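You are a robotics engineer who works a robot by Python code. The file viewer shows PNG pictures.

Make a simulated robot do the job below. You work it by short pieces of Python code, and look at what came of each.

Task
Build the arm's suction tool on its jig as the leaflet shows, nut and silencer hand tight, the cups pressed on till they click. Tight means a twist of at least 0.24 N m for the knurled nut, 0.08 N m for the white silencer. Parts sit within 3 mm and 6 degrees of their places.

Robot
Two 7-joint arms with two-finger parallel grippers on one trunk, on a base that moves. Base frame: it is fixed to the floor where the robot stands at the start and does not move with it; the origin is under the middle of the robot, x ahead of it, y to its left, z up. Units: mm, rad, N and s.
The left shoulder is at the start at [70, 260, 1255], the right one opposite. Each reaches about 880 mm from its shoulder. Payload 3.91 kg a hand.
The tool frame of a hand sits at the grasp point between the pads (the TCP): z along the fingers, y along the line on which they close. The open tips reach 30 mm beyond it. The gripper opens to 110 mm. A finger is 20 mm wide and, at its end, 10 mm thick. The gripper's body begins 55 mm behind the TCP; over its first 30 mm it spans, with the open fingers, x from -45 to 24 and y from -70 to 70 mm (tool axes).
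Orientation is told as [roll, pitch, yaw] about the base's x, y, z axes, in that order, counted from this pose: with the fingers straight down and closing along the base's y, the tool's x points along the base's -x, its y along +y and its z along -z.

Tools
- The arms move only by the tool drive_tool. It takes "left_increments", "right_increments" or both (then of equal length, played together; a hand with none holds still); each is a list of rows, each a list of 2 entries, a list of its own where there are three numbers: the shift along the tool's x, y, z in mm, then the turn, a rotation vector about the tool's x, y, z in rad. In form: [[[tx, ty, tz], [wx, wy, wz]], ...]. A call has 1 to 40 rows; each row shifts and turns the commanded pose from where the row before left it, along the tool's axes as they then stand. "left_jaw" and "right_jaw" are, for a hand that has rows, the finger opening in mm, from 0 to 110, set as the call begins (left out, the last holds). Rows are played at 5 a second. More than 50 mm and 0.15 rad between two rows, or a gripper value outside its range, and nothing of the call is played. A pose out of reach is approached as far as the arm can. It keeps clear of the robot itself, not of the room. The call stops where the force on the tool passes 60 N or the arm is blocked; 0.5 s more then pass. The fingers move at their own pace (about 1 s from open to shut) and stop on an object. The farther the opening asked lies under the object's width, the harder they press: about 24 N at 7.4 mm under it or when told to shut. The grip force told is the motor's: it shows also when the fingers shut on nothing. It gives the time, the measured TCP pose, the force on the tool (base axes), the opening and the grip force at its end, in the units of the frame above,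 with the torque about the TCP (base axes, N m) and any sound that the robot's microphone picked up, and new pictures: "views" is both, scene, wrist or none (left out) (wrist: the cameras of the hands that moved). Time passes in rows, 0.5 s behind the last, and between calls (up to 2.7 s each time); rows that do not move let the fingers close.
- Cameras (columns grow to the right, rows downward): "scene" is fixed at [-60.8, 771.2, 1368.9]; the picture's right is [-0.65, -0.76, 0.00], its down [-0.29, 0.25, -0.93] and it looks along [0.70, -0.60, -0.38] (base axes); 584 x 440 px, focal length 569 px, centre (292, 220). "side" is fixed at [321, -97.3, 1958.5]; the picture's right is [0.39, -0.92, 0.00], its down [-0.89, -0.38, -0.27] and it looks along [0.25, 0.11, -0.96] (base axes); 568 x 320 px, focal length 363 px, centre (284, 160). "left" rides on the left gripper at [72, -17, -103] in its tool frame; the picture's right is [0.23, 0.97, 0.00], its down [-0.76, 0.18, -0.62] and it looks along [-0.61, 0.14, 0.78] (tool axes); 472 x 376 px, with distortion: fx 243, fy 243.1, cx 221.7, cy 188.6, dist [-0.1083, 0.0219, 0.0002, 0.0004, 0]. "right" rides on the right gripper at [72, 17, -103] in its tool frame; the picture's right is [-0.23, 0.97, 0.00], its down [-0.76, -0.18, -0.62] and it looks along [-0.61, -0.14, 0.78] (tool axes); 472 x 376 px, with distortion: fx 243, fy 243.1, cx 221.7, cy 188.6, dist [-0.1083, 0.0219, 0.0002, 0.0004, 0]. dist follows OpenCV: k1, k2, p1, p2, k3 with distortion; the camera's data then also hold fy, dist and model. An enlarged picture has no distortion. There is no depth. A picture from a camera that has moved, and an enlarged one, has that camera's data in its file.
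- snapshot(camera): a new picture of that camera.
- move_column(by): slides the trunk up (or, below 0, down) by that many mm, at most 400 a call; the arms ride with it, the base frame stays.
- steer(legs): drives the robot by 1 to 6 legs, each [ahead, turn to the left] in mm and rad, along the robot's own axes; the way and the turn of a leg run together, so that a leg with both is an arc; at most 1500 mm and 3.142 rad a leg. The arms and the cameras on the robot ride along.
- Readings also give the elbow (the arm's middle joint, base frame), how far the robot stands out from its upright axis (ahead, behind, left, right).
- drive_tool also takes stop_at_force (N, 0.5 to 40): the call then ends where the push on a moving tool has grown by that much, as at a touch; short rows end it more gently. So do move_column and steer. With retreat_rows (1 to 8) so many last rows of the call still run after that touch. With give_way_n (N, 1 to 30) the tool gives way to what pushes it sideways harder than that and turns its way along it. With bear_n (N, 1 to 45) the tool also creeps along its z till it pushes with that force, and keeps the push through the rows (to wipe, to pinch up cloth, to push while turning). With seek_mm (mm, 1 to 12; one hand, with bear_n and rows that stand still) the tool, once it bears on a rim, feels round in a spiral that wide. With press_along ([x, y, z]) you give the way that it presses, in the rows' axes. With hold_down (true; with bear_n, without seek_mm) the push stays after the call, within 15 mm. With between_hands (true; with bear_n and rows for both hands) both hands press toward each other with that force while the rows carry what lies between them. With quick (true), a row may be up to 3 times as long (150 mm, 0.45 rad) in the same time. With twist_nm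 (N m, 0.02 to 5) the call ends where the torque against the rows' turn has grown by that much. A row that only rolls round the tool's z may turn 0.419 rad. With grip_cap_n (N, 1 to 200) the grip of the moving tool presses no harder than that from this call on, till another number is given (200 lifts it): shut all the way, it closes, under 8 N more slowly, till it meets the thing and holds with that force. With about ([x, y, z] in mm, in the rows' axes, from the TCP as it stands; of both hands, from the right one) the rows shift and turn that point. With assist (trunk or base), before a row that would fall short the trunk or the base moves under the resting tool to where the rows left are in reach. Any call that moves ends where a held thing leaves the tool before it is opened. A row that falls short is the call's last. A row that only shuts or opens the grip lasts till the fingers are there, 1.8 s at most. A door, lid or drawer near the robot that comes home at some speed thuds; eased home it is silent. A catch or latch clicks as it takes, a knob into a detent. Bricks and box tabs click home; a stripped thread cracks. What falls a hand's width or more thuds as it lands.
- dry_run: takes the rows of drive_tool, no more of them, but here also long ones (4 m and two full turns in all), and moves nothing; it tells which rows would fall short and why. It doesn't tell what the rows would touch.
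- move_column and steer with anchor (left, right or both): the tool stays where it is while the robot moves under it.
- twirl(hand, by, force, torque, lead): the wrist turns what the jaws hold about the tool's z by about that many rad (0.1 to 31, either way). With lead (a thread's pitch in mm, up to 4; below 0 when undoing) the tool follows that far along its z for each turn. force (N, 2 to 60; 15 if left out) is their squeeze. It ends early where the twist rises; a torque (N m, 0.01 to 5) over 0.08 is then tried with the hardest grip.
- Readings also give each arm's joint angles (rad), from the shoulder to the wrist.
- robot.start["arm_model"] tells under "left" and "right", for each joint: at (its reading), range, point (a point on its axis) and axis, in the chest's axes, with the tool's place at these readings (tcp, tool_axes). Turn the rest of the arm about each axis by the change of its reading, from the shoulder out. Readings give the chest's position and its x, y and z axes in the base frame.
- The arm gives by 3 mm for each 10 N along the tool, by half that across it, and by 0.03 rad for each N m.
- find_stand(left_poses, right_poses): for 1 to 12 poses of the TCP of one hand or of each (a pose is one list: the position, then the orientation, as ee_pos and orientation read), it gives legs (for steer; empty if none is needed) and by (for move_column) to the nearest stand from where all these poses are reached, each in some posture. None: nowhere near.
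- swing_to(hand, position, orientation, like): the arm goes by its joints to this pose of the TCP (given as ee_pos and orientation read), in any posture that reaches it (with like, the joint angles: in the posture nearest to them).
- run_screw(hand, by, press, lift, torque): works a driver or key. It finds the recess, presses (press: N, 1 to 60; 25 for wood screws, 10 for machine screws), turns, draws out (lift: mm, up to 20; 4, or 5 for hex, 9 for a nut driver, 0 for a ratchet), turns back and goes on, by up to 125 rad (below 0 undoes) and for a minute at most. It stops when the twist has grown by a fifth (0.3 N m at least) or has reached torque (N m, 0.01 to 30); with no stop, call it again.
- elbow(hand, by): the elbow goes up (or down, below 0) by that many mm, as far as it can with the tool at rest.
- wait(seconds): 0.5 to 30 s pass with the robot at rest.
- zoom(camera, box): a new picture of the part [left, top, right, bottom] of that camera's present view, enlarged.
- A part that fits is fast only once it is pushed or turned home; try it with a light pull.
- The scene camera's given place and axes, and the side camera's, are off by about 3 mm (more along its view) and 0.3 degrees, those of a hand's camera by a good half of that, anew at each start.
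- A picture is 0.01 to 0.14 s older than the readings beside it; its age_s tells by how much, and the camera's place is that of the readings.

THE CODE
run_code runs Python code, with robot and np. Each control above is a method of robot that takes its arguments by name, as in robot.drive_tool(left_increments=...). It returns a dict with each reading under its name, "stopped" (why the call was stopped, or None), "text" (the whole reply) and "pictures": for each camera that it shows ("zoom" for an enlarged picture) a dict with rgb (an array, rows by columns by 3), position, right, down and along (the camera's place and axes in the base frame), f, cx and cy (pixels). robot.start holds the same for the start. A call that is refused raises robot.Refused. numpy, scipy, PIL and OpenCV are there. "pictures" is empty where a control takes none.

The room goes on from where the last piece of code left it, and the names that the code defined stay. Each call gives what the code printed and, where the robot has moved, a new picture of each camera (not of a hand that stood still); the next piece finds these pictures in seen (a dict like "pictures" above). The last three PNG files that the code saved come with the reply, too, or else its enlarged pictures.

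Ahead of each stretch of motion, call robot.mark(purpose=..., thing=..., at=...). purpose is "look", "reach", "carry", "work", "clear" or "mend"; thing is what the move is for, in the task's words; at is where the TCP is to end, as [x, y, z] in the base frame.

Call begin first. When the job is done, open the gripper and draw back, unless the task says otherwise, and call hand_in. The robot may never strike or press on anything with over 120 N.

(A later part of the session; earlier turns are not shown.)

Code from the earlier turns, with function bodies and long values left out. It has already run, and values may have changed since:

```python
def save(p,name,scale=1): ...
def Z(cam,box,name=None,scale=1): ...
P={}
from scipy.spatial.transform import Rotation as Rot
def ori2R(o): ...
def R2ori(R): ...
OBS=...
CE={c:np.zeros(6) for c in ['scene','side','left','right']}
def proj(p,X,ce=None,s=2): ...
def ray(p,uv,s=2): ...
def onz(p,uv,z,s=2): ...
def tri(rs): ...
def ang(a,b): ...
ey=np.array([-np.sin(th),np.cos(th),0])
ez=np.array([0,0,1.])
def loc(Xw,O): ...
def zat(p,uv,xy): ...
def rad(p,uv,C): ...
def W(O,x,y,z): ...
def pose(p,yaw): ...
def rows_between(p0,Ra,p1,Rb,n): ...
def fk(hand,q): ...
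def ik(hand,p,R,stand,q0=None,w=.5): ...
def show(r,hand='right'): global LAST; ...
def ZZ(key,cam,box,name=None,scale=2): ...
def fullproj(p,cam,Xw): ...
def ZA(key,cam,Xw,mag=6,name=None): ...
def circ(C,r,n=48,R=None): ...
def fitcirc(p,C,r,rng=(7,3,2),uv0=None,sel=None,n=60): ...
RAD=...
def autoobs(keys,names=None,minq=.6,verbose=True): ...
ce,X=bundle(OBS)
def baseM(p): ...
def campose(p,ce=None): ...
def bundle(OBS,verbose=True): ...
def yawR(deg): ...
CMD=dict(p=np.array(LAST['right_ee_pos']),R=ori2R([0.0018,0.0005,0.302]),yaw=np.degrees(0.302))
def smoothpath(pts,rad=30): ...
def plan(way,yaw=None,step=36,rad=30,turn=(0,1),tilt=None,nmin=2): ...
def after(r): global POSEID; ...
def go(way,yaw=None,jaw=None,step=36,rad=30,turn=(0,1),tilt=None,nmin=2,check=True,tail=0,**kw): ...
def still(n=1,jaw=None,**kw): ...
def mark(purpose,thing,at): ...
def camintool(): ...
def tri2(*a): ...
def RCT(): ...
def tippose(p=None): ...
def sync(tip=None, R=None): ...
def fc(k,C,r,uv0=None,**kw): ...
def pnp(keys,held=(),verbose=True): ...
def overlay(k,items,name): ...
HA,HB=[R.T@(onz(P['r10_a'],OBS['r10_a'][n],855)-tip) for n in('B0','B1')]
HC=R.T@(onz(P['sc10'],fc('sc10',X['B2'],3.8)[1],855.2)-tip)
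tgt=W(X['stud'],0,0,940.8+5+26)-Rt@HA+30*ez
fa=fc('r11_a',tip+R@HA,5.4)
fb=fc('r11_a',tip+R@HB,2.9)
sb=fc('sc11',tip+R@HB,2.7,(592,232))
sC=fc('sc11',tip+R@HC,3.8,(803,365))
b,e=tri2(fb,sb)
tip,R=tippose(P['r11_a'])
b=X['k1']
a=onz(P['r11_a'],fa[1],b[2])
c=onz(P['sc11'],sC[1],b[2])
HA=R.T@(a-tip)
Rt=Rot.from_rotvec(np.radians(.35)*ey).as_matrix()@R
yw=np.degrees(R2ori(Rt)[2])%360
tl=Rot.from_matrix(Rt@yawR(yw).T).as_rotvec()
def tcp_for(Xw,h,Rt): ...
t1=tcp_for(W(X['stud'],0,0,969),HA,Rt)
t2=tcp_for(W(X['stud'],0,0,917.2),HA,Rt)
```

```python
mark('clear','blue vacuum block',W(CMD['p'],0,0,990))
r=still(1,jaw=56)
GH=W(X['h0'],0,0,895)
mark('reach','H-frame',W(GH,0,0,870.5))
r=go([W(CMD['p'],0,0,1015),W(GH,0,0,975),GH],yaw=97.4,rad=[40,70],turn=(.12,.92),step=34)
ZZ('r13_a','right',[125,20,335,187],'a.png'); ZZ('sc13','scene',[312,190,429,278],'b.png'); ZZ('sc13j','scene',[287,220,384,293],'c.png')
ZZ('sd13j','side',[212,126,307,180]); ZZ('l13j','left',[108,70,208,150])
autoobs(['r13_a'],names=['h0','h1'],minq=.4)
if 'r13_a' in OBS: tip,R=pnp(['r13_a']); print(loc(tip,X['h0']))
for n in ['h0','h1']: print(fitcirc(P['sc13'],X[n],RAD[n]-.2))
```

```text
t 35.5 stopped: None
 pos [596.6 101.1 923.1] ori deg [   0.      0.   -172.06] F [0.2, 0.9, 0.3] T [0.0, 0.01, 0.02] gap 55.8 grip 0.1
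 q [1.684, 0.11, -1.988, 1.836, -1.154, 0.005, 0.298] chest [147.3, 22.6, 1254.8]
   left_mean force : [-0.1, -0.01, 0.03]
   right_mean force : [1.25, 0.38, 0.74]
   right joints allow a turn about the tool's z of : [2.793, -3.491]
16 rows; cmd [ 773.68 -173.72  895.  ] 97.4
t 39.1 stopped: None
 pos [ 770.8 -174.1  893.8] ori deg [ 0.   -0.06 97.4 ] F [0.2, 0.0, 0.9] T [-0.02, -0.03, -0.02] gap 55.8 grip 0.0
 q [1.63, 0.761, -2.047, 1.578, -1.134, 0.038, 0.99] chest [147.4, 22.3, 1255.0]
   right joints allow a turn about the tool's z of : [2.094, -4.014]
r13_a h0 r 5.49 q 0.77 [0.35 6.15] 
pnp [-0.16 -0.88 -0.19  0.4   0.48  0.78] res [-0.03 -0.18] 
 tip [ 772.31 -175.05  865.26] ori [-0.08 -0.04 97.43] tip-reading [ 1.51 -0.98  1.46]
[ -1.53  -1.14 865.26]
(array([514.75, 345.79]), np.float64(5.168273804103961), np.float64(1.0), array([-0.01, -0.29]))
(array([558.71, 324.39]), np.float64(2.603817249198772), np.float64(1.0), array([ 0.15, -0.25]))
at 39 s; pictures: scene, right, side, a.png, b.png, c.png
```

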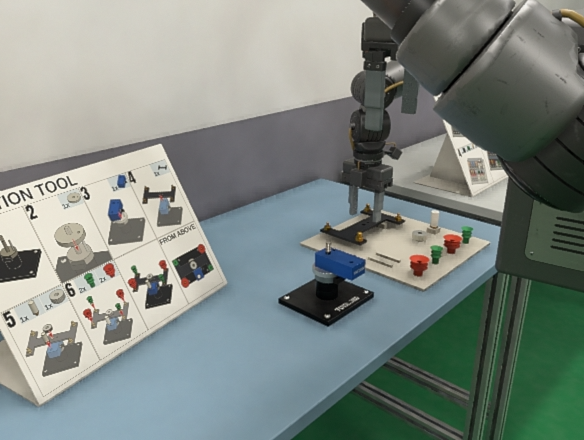

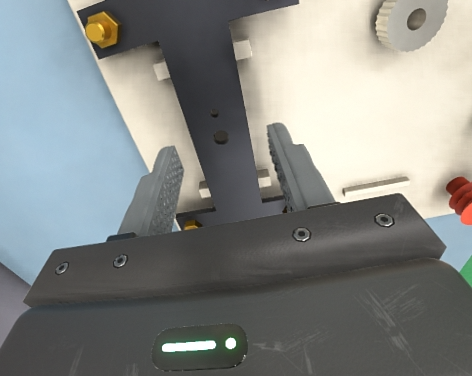

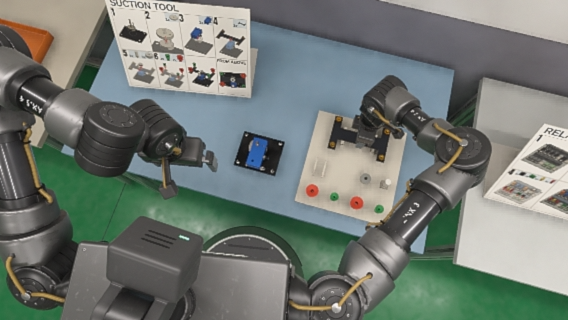

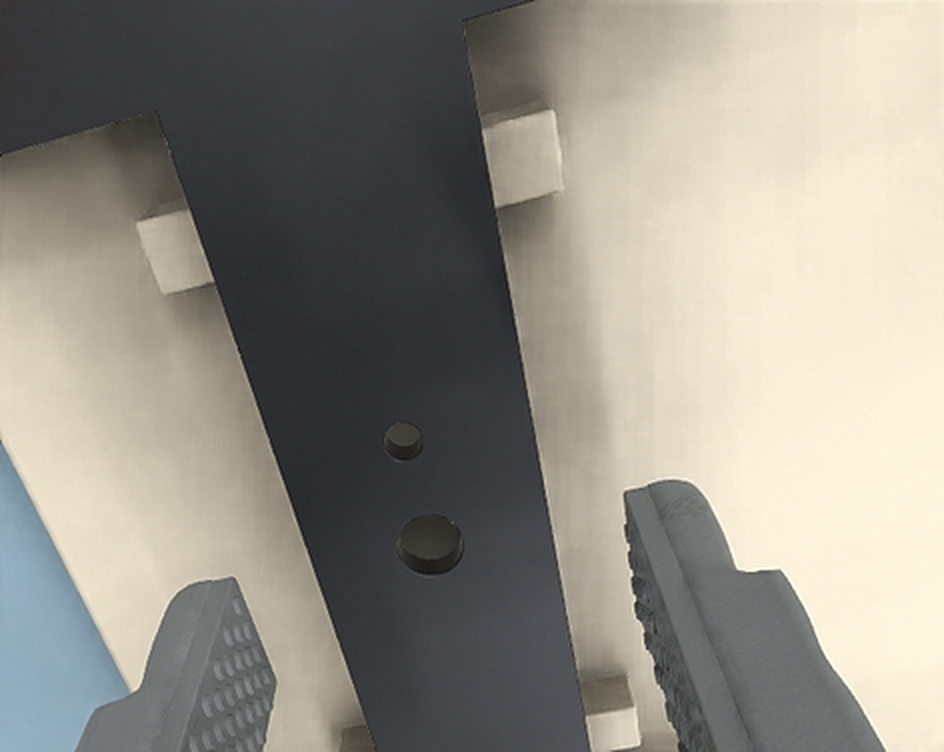

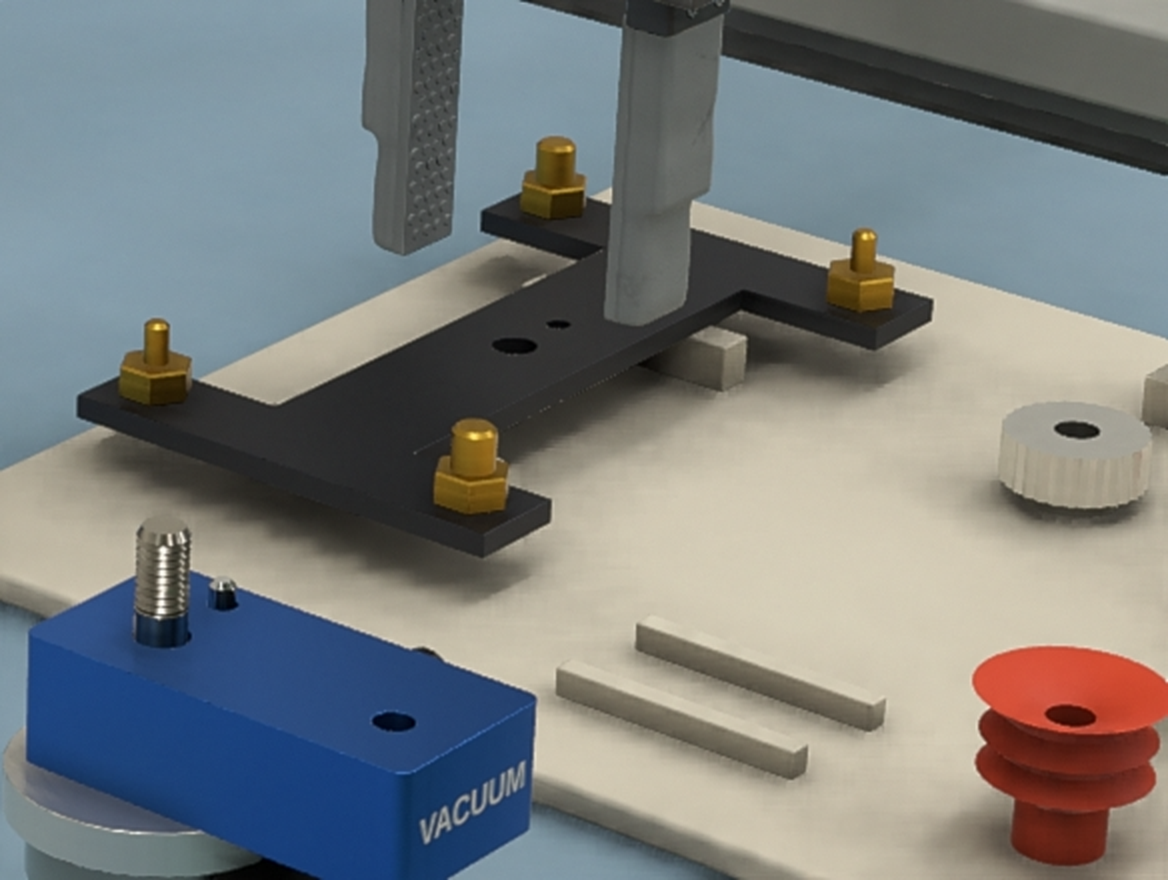

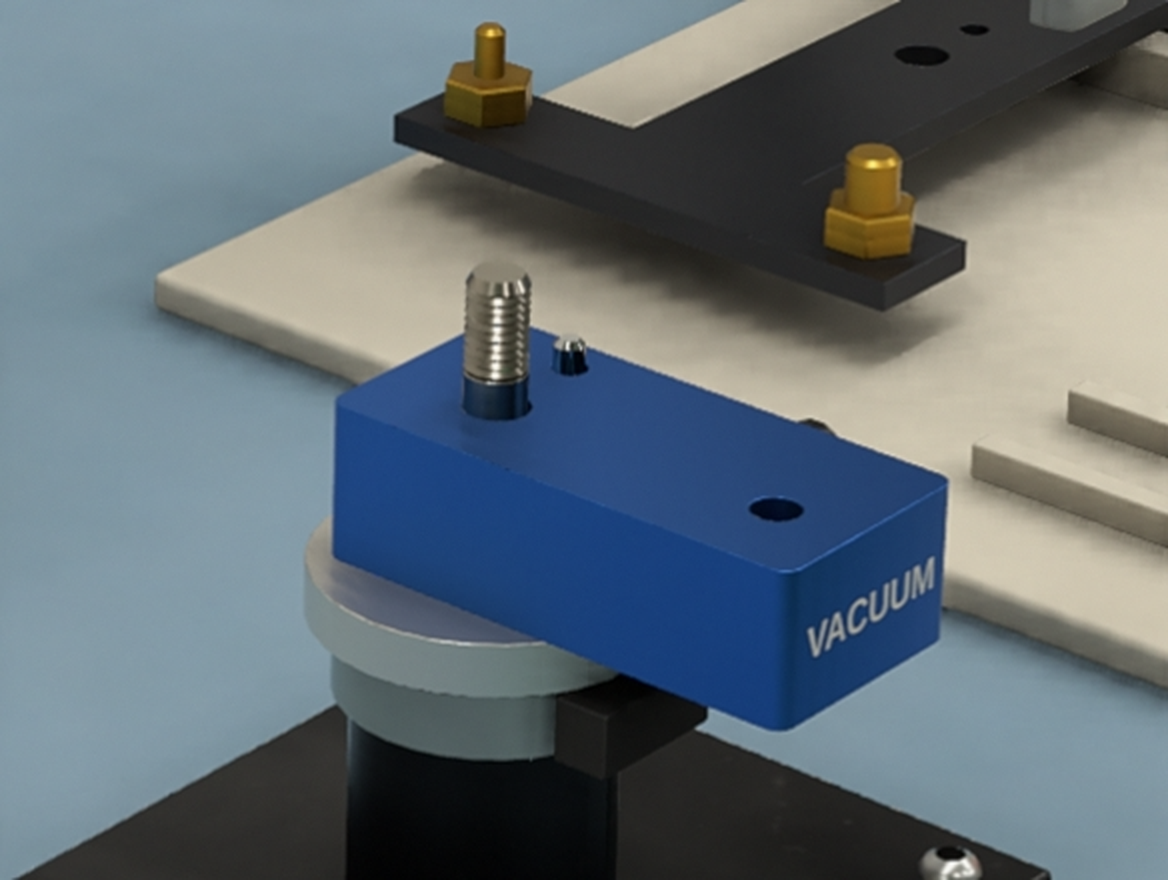

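```python
g=(55.8+1.5)/2
ZZ('r13_b','right',[350,0,472,97]); autoobs(['r13_b'],names=['nut'])
tip,R=pnp(['r13_a','r13_b'],[(('sc13',np.array((405,254))),np.array([-9.8,-g,0])),(('sc13',np.array((452,235))),np.array([9.8,-g,0])),(('sc13',np.array((605,319))),np.array([-9.8,g,0]))])
print(loc(tip,X['h0']))
# silencer hole on the seated block
x=W(X['stud'],-52,0,918.4)
print(tri2(fc('sc13j',x,3.8),fc('sd13j',x,3.8),fc('l13j',x,3.9)))
X['J2']=tri2(fc('sc13j',x,3.8),fc('sd13j',x,3.8))[0]; RAD['J2']=3.95; print(X['J2'],loc(X['J2'],X['stud']))
sync(tip,R)
GH=W(X['h0'],0,0,X['h0'][2]-6+30)
mark('reach','H-frame',GH)
r=go([GH],yaw=97.4,step=8)
ZZ('r14_a','right',[125,50,335,217]); ZZ('sc14','scene',[312,190,429,278])
autoobs(['r14_a'],names=['h0','h1'],minq=.4); tip,R=pnp(['r14_a']); e=loc(tip,X['h0']); print(e)
if abs(e[0])<2 and abs(e[1])<3 and abs(e[2]-840.6)<1.3: r=still(1,jaw=0)
ZZ('r15_a','right',[125,50,335,217],'a.png'); ZZ('r15_b','right',[350,0,472,97]); ZZ('sc15','scene',[312,190,429,278],'b.png')
```

```text
r13_b nut r 5.33 q 1.00 [-1.86 -0.01] 
pnp [-0.01 -0.96  0.03  0.78  0.92  1.03] res [-1.8   0.57  0.67 -0.09 -0.78  1.95  1.06 -2.17 -0.22 -1.86] 
 tip [ 772.09 -175.01  865.02] ori [-0.05 -0.03 97.43] tip-reading [ 1.29 -0.94  1.22]
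[ -1.75  -1.07 865.02]
   sc13j [776.52 509.72] r 3.82 q 1.00
   sd13j [486.2  411.67] r 3.91 q 1.00
   l13j [418.22 362.19] r 3.93 q 1.00
(array([555.21, 100.74, 918.53]), [0.64, 0.64, 1.25])
   sc13j [776.52 509.72] r 3.82 q 1.00
   sd13j [486.2  411.67] r 3.91 q 1.00
[554.88 100.22 918.28] [-52.19  -0.16 918.28]
tip [ 772.09 -175.01  865.02] ori [-0.05 -0.03 97.43]
6 rows; cmd [ 773.68 -173.72  870.59] 97.4
t 40.5 stopped: None
 pos [ 773.  -173.2  869.7] ori deg [-0.11 -0.06 97.52] F [-0.6, 0.4, 0.4] T [-0.02, 0.04, 0.01] gap 55.8 grip 0.1
 q [1.578, 0.742, -2.049, 1.532, -1.096, 0.021, 0.967] chest [147.4, 22.5, 1255.0]
   right joints allow a turn about the tool's z of : [2.094, -4.014]
r14_a h0 r 5.47 q 0.73 [5.28 2.51] 
r14_a h1 r 2.93 q 0.77 [4.35 3.34] 
pnp [-0.56 -0.38 -0.14 -0.09 -0.63 -0.08] res [-0.88  0.28  0.72 -0.32] 
 tip [ 774.02 -173.16  841.54] ori [-0.08 -0.05 97.52] tip-reading [0.96 0.01 1.84]
[  0.4    0.52 841.54]
t 41.3 stopped: None
 pos [ 773.2 -173.4  869.6] ori deg [-0.11  0.   97.12] F [-0.5, 1.1, 0.6] T [-0.15, -0.04, 0.0] gap 39.8 grip 23.7
 q [1.576, 0.742, -2.047, 1.529, -1.096, 0.023, 0.972] chest [147.3, 22.4, 1255.0]
   left_mean force : [-0.05, 0.02, -0.05]
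   right_mean force : [-0.01, 0.11, 0.13]
   right joints allow a turn about the tool's z of : [2.094, -4.014]
at 41 s; pictures: scene, right, side, a.png, b.png
```

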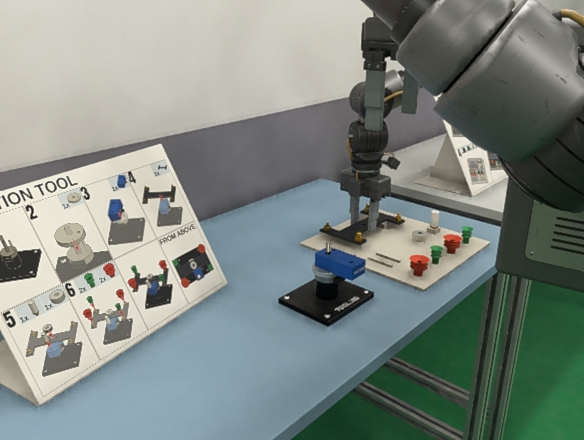

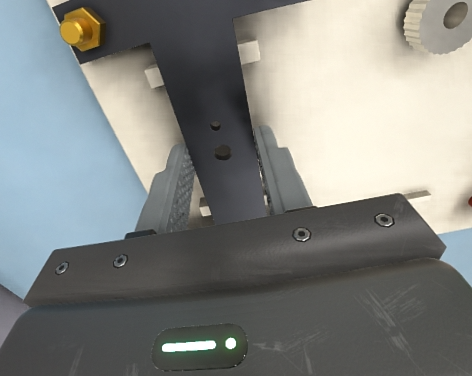

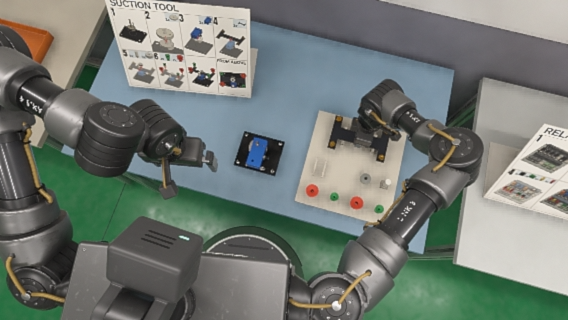

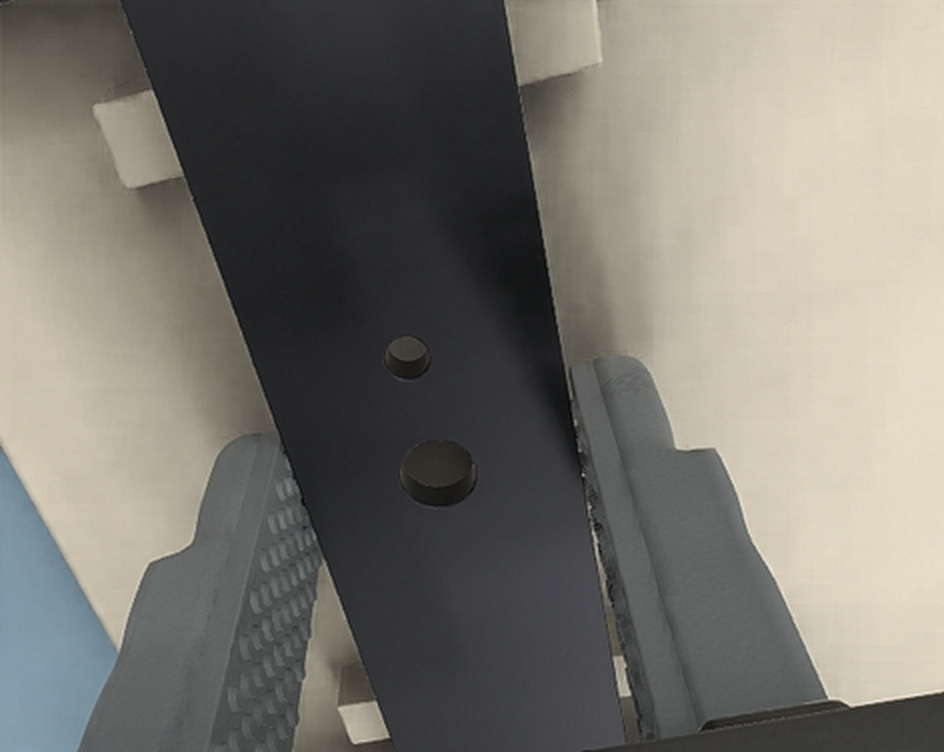

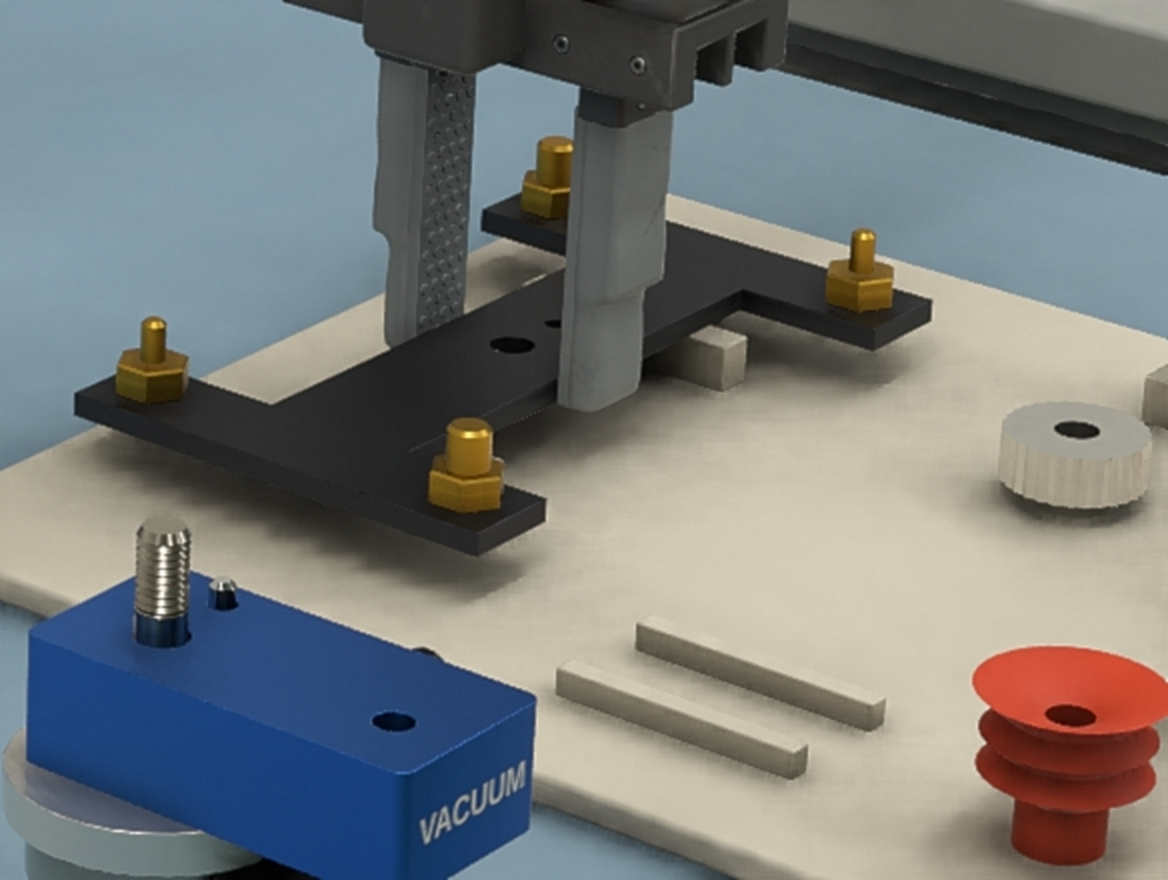

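```python
sync(tip,R)
tgt=W(X['stud'],0,0.4,976)
mark('carry','H-frame',W(tgt,0,0,948.5))
r=go([W(CMD['p'],0,0,995),W(tgt,0,0,1000),tgt],yaw=97.4,rad=[85,35],step=24)
ZZ('r16_a','right',[125,50,335,217],'a.png'); ZZ('r16_j','right',[45,0,345,150],'c.png'); ZZ('sc16','scene',[262,190,402,295],'b.png'); ZZ('sc16z','scene',[287,205,384,278]); ZZ('sd16','side',[202,116,317,181])
```

```text
tip [ 774.02 -173.16  841.54] ori [-0.08 -0.05 97.52]
21 rows; cmd [606.57 107.5  976.  ] 97.4
t 45.9 stopped: None
 pos [606.2 110.  974.3] ori deg [ 0.   -0.06 97.23] F [0.6, 0.1, -1.3] T [0.01, 0.03, -0.01] gap 40.1 grip 24.4
 q [1.775, 0.113, -1.929, 1.834, -1.197, 0.11, 1.883] chest [147.2, 22.5, 1255.4]
   right joints allow a turn about the tool's z of : [1.047, -5.061]
at 46 s; pictures: scene, right, side, a.png, c.png, b.png
```

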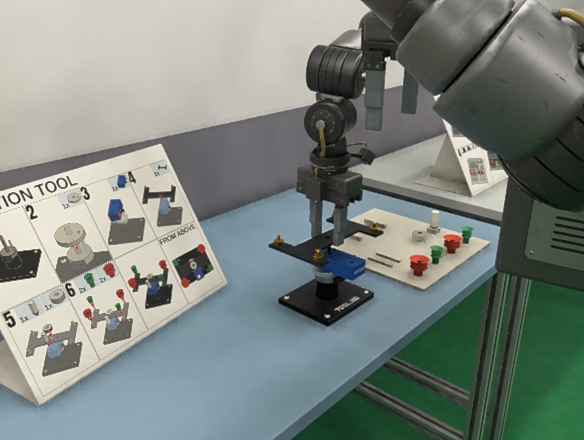

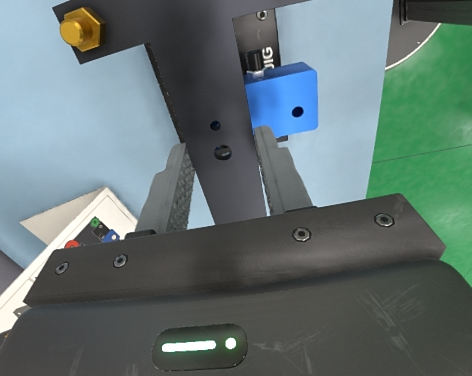

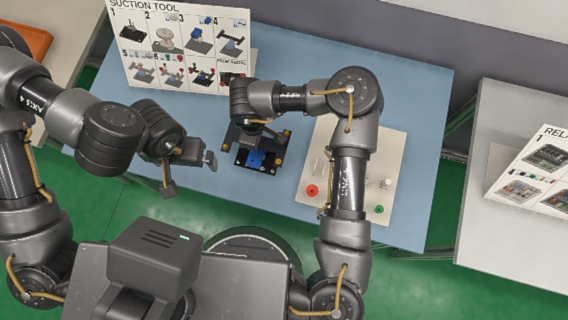

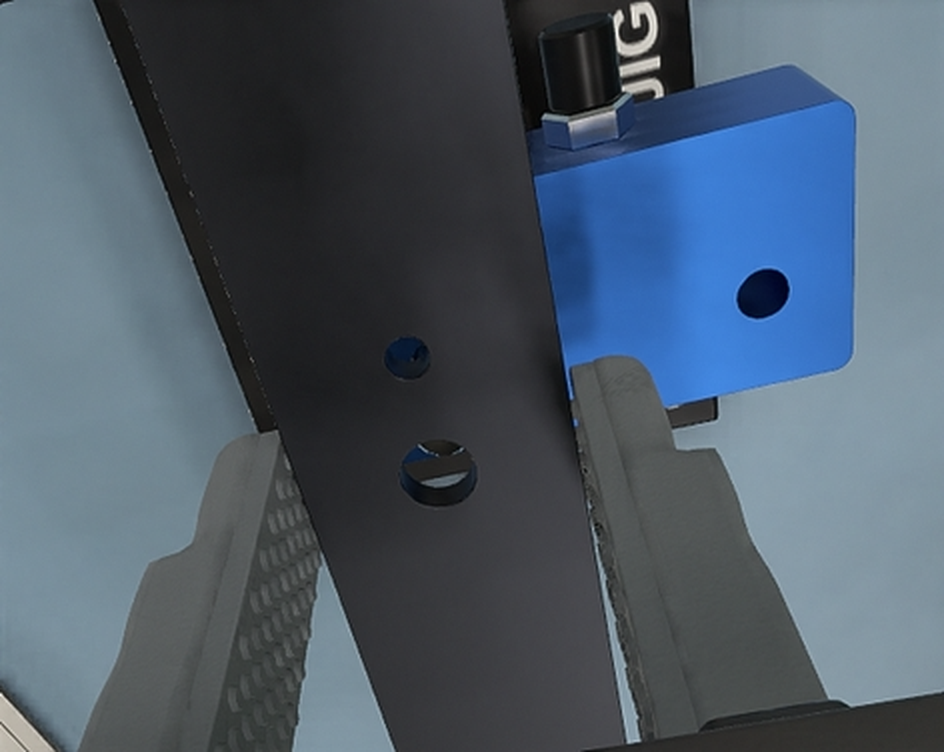

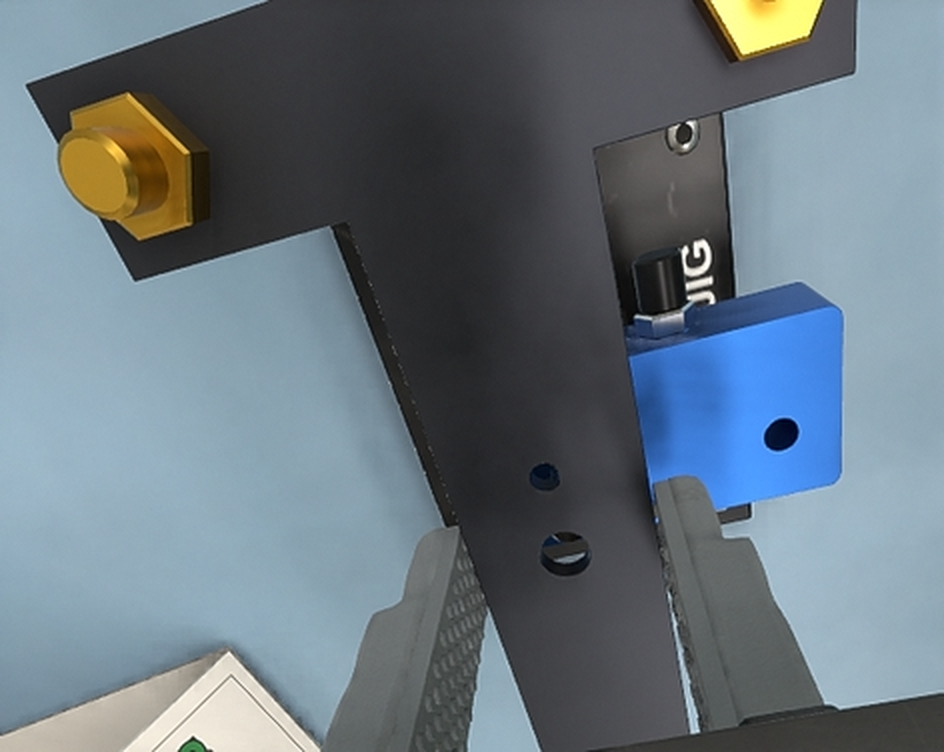

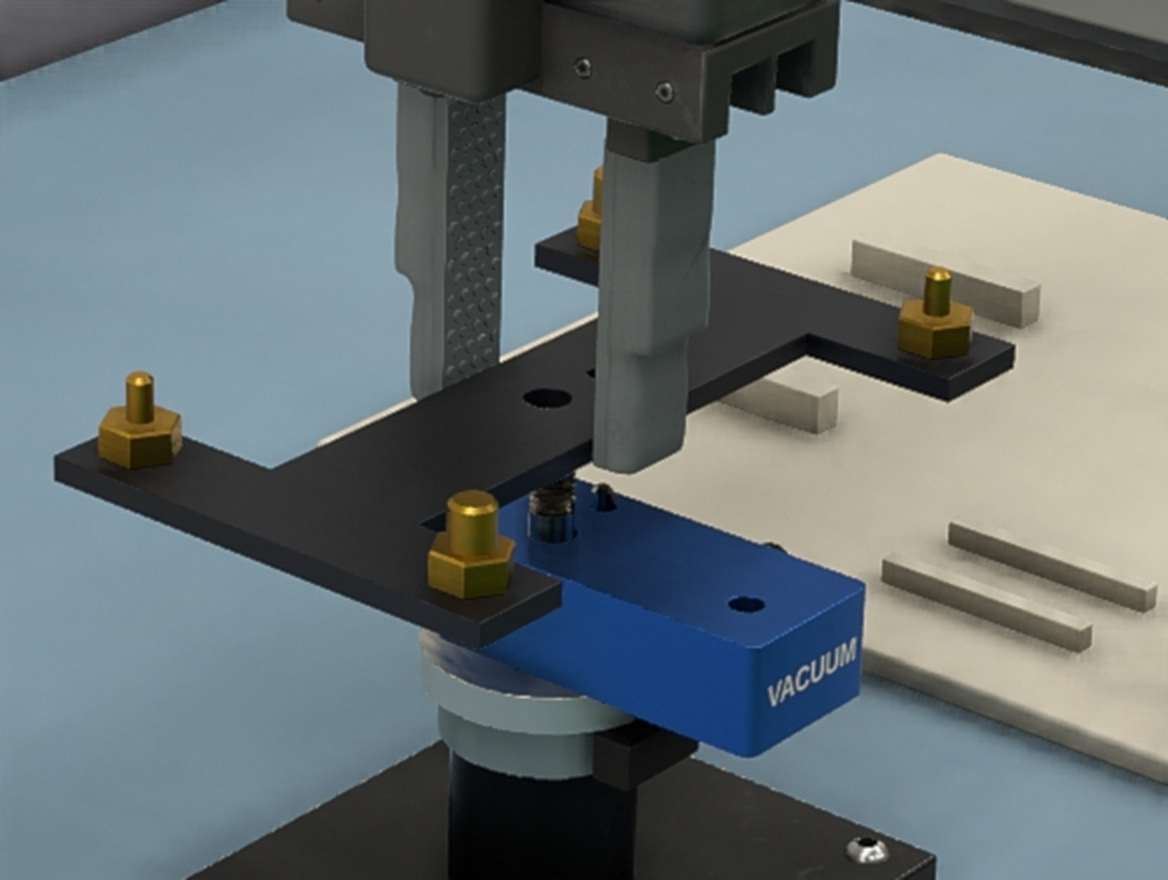

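```python
autoobs(['r16_j'],names=['sFR']); autoobs(['r16_a'],names=['J2'])
tip,R=pnp([k for k in ['r16_a','r16_j'] if k in OBS])
fa=fc('r16_a',tip+R@[0,0,-5],5.45,(438,472)); fb=fc('r16_a',tip+R@[18,0,-5],2.93,(408,358)); sa=fc('sc16',tip+R@[0,0,-5],5.3,(547,398))
a,e=tri2(fa,sa); b=onz(P['r16_a'],fb[1],a[2]); print(a,e,R.T@(a-tip),ang(a,b)); print(a-X['stud'],b-X['pin'])
print('hand view now vs at grip',fitcirc(P['r15_a'],X['h0'],5.45,uv0=(438,472))[0])
for n,uv in dict(BL=(140,376),FL=(472,500),FR=(938,271)).items(): print(n,loc(onz(P['sc16'],uv,a[2]+17.8),a))
print('BR',loc(onz(P['r16_j'],(94,173),a[2]+17.8),a))
overlay('r16_a',[(X['stud'],3.6,(255,0,0)),(X['stud']-1.5*ez,5,(255,0,0))],'a.png')
```

```text
r16_j sFR r 2.31 q 0.95 [ 0.9  -0.56] 
r16_a J2 r 4.03 q 1.00 [1.93 0.68] 
pnp [-0.19 -0.27  0.29 -0.44 -0.13  0.2 ] res [-0.02 -0.2  -0.02  0.26] 
 tip [607.48 109.03 945.12] ori [-0.01 -0.03 97.25] tip-reading [ 1.28 -1.    0.82]
   r16_a [439.14 474.55] r 5.51 q 0.82
   r16_a [408.07 358.82] r 3.01 q 0.85
   sc16 [547.9  398.15] r 5.12 q 1.00
[607.54 108.62 950.55] [0.05, 0.05] [ 0.4  -0.01 -5.43] (np.float64(-82.83109975729903), np.float64(17.959698173904854))
[ 0.93  1.52 10.21] [ 0.84  1.48 27.42]
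hand view now vs at grip [439.47 474.49]
BL [ 45.19  79.98 968.35]
FL [-44.35  80.29 968.35]
FR [-44.99 -79.79 968.35]
BR [ 44.83 -80.64 968.35]
at 46 s; pictures: a.png
```

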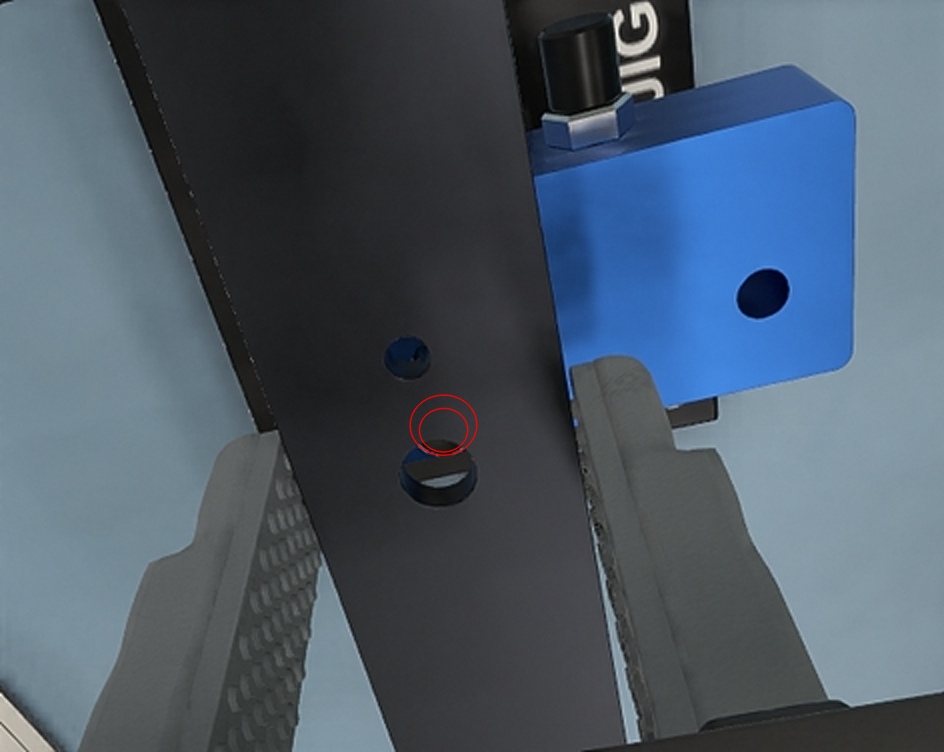

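```python
HA=R.T@(a-tip); sync(tip,R); Rt=yawR(97.4)
t1=tcp_for(W(X['stud'],0,0,949.5),HA,Rt); t2=tcp_for(W(X['stud'],0,0,922.6),HA,Rt)
mark('carry','H-frame',t2)
r=go([t1,t2],yaw=97.4,step=3.5,rad=1,stop_at_force=6)
ZZ('sc17','scene',[262,200,402,305],'b.png'); ZZ('r17_a','right',[125,50,335,217],'a.png');
```

```text
tip [607.48 109.03 945.12] ori [-0.01 -0.03 97.25]
11 rows; cmd [606.55 107.5  947.17] 97.4
t 48.3 stopped: None
 pos [604.9 107.7 948.6] ori deg [ 0.11 -0.17 97.23] F [0.1, 2.0, 3.1] T [0.08, 0.14, -0.01] gap 40.1 grip 23.9
 q [1.723, 0.112, -1.953, 1.815, -1.178, 0.061, 1.864] chest [146.7, 22.8, 1255.5]
   right joints allow a turn about the tool's z of : [1.222, -5.061]
at 48 s; pictures: scene, right, side, b.png, a.png
```

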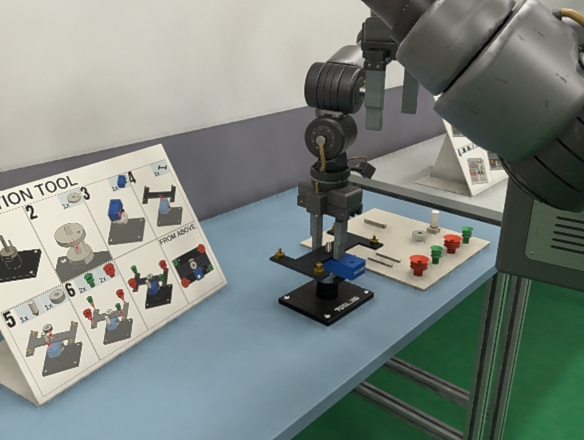

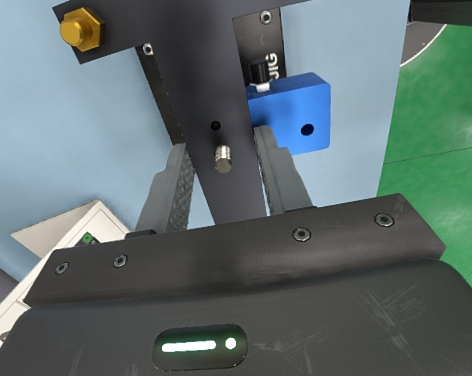

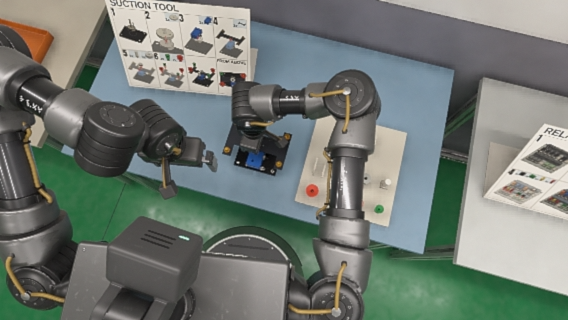

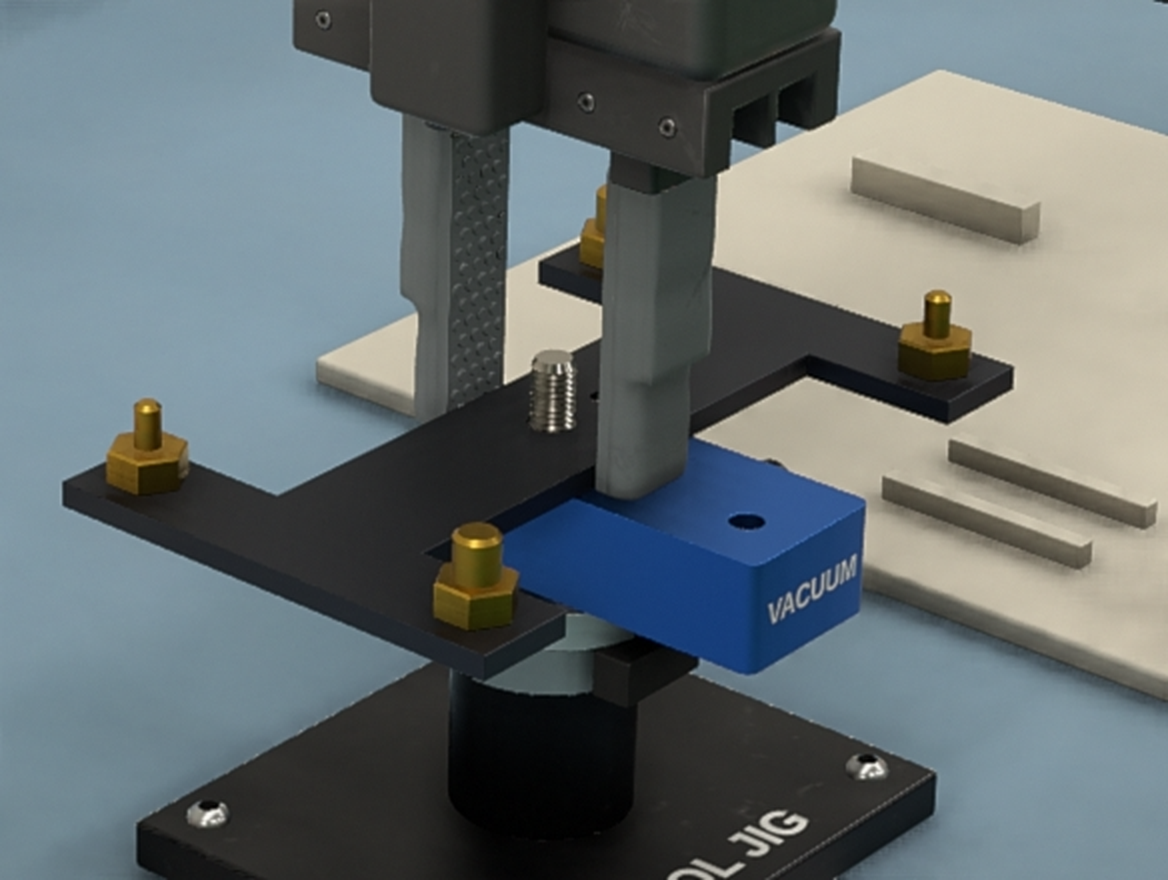

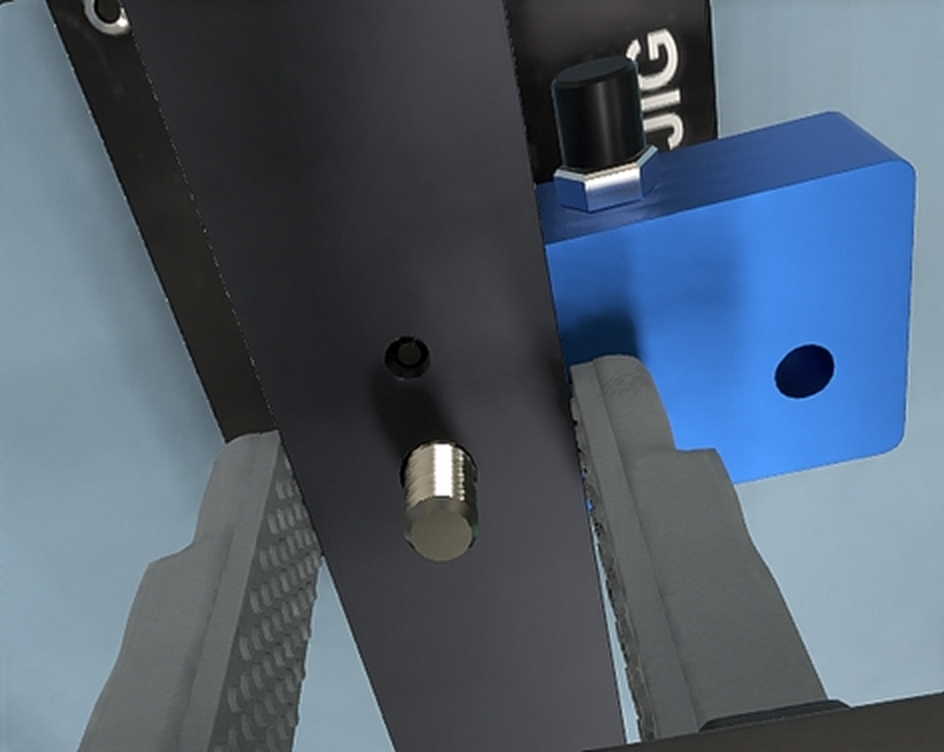

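```python
mark('clear','H-frame',W(CMD['p'],0,0,990))
r=still(1,jaw=52)
GN=W(X['nut'],0,0,893)
mark('reach','knurled nut',W(GN,0,0,863.6))
r=go([W(CMD['p'],0,0,1015),W(GN,0,0,985),GN],yaw=187.4,rad=[40,70],turn=(.12,.92),step=34)
ZZ('r18_a','right',[135,60,315,203],'a.png'); ZZ('r18_b','right',[290,60,472,205]); ZZ('sc18','scene',[372,190,469,263],'b.png'); ZZ('sc18j','scene',[262,200,402,305],'c.png')
ZZ('sd18j','side',[202,116,317,181])
RAD['nut']=5.35
autoobs(['r18_a'],names=['nut'],minq=.4); autoobs(['r18_b'],names=['sil'],minq=.4)
ks=[k for k in ['r18_a','r18_b'] if k in OBS]
if ks: tip,R=pnp(ks); print(loc(tip,X['nut']))
print(fitcirc(P['sc18'],X['nut'],5.15))
```

```text
t 49.3 stopped: None
 pos [605.2 107.7 948.5] ori deg [ 0.   -0.06 97.23] F [0.4, -0.8, 1.9] T [-0.04, 0.05, 0.03] gap 52.0 grip 0.3
 q [1.723, 0.11, -1.953, 1.815, -1.18, 0.061, 1.864] chest [147.0, 22.6, 1255.4]
   left_mean force : [-0.03, 0.03, -0.24]
   right_mean force : [-0.14, 0.23, -0.74]
   right joints allow a turn about the tool's z of : [1.222, -5.061]
16 rows; cmd [ 657.44 -237.03  893.  ] 187.4
t 53.0 stopped: None
 pos [ 655.  -237.1  891.2] ori deg [  -0.06   -0.29 -172.8 ] F [-0.3, 0.8, 0.0] T [0.03, 0.02, 0.02] gap 52.0 grip 0.0
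 q [1.689, 1.026, -2.155, 2.053, -1.11, -0.155, -0.424] chest [146.9, 22.5, 1254.9]
   right joints allow a turn about the tool's z of : [3.316, -2.618]
r18_a nut r 5.30 q 1.00 [-7.56  6.04] 
pnp [ 0.92 -0.74 -0.16  0.11  0.11  1.8 ] res [ 0.15 -0.12] 
 tip [ 656.54 -237.56  861.21] ori [  -0.13   -0.25 -172.67] tip-reading [ 1.69 -0.47  0.01]
[ -0.96  -0.41 861.21]
(array([576.76, 518.79]), np.float64(5.116628738034313), np.float64(1.0), array([-0.16,  0.2 ]))
at 53 s; pictures: scene, right, side, a.png, b.png, c.png
```

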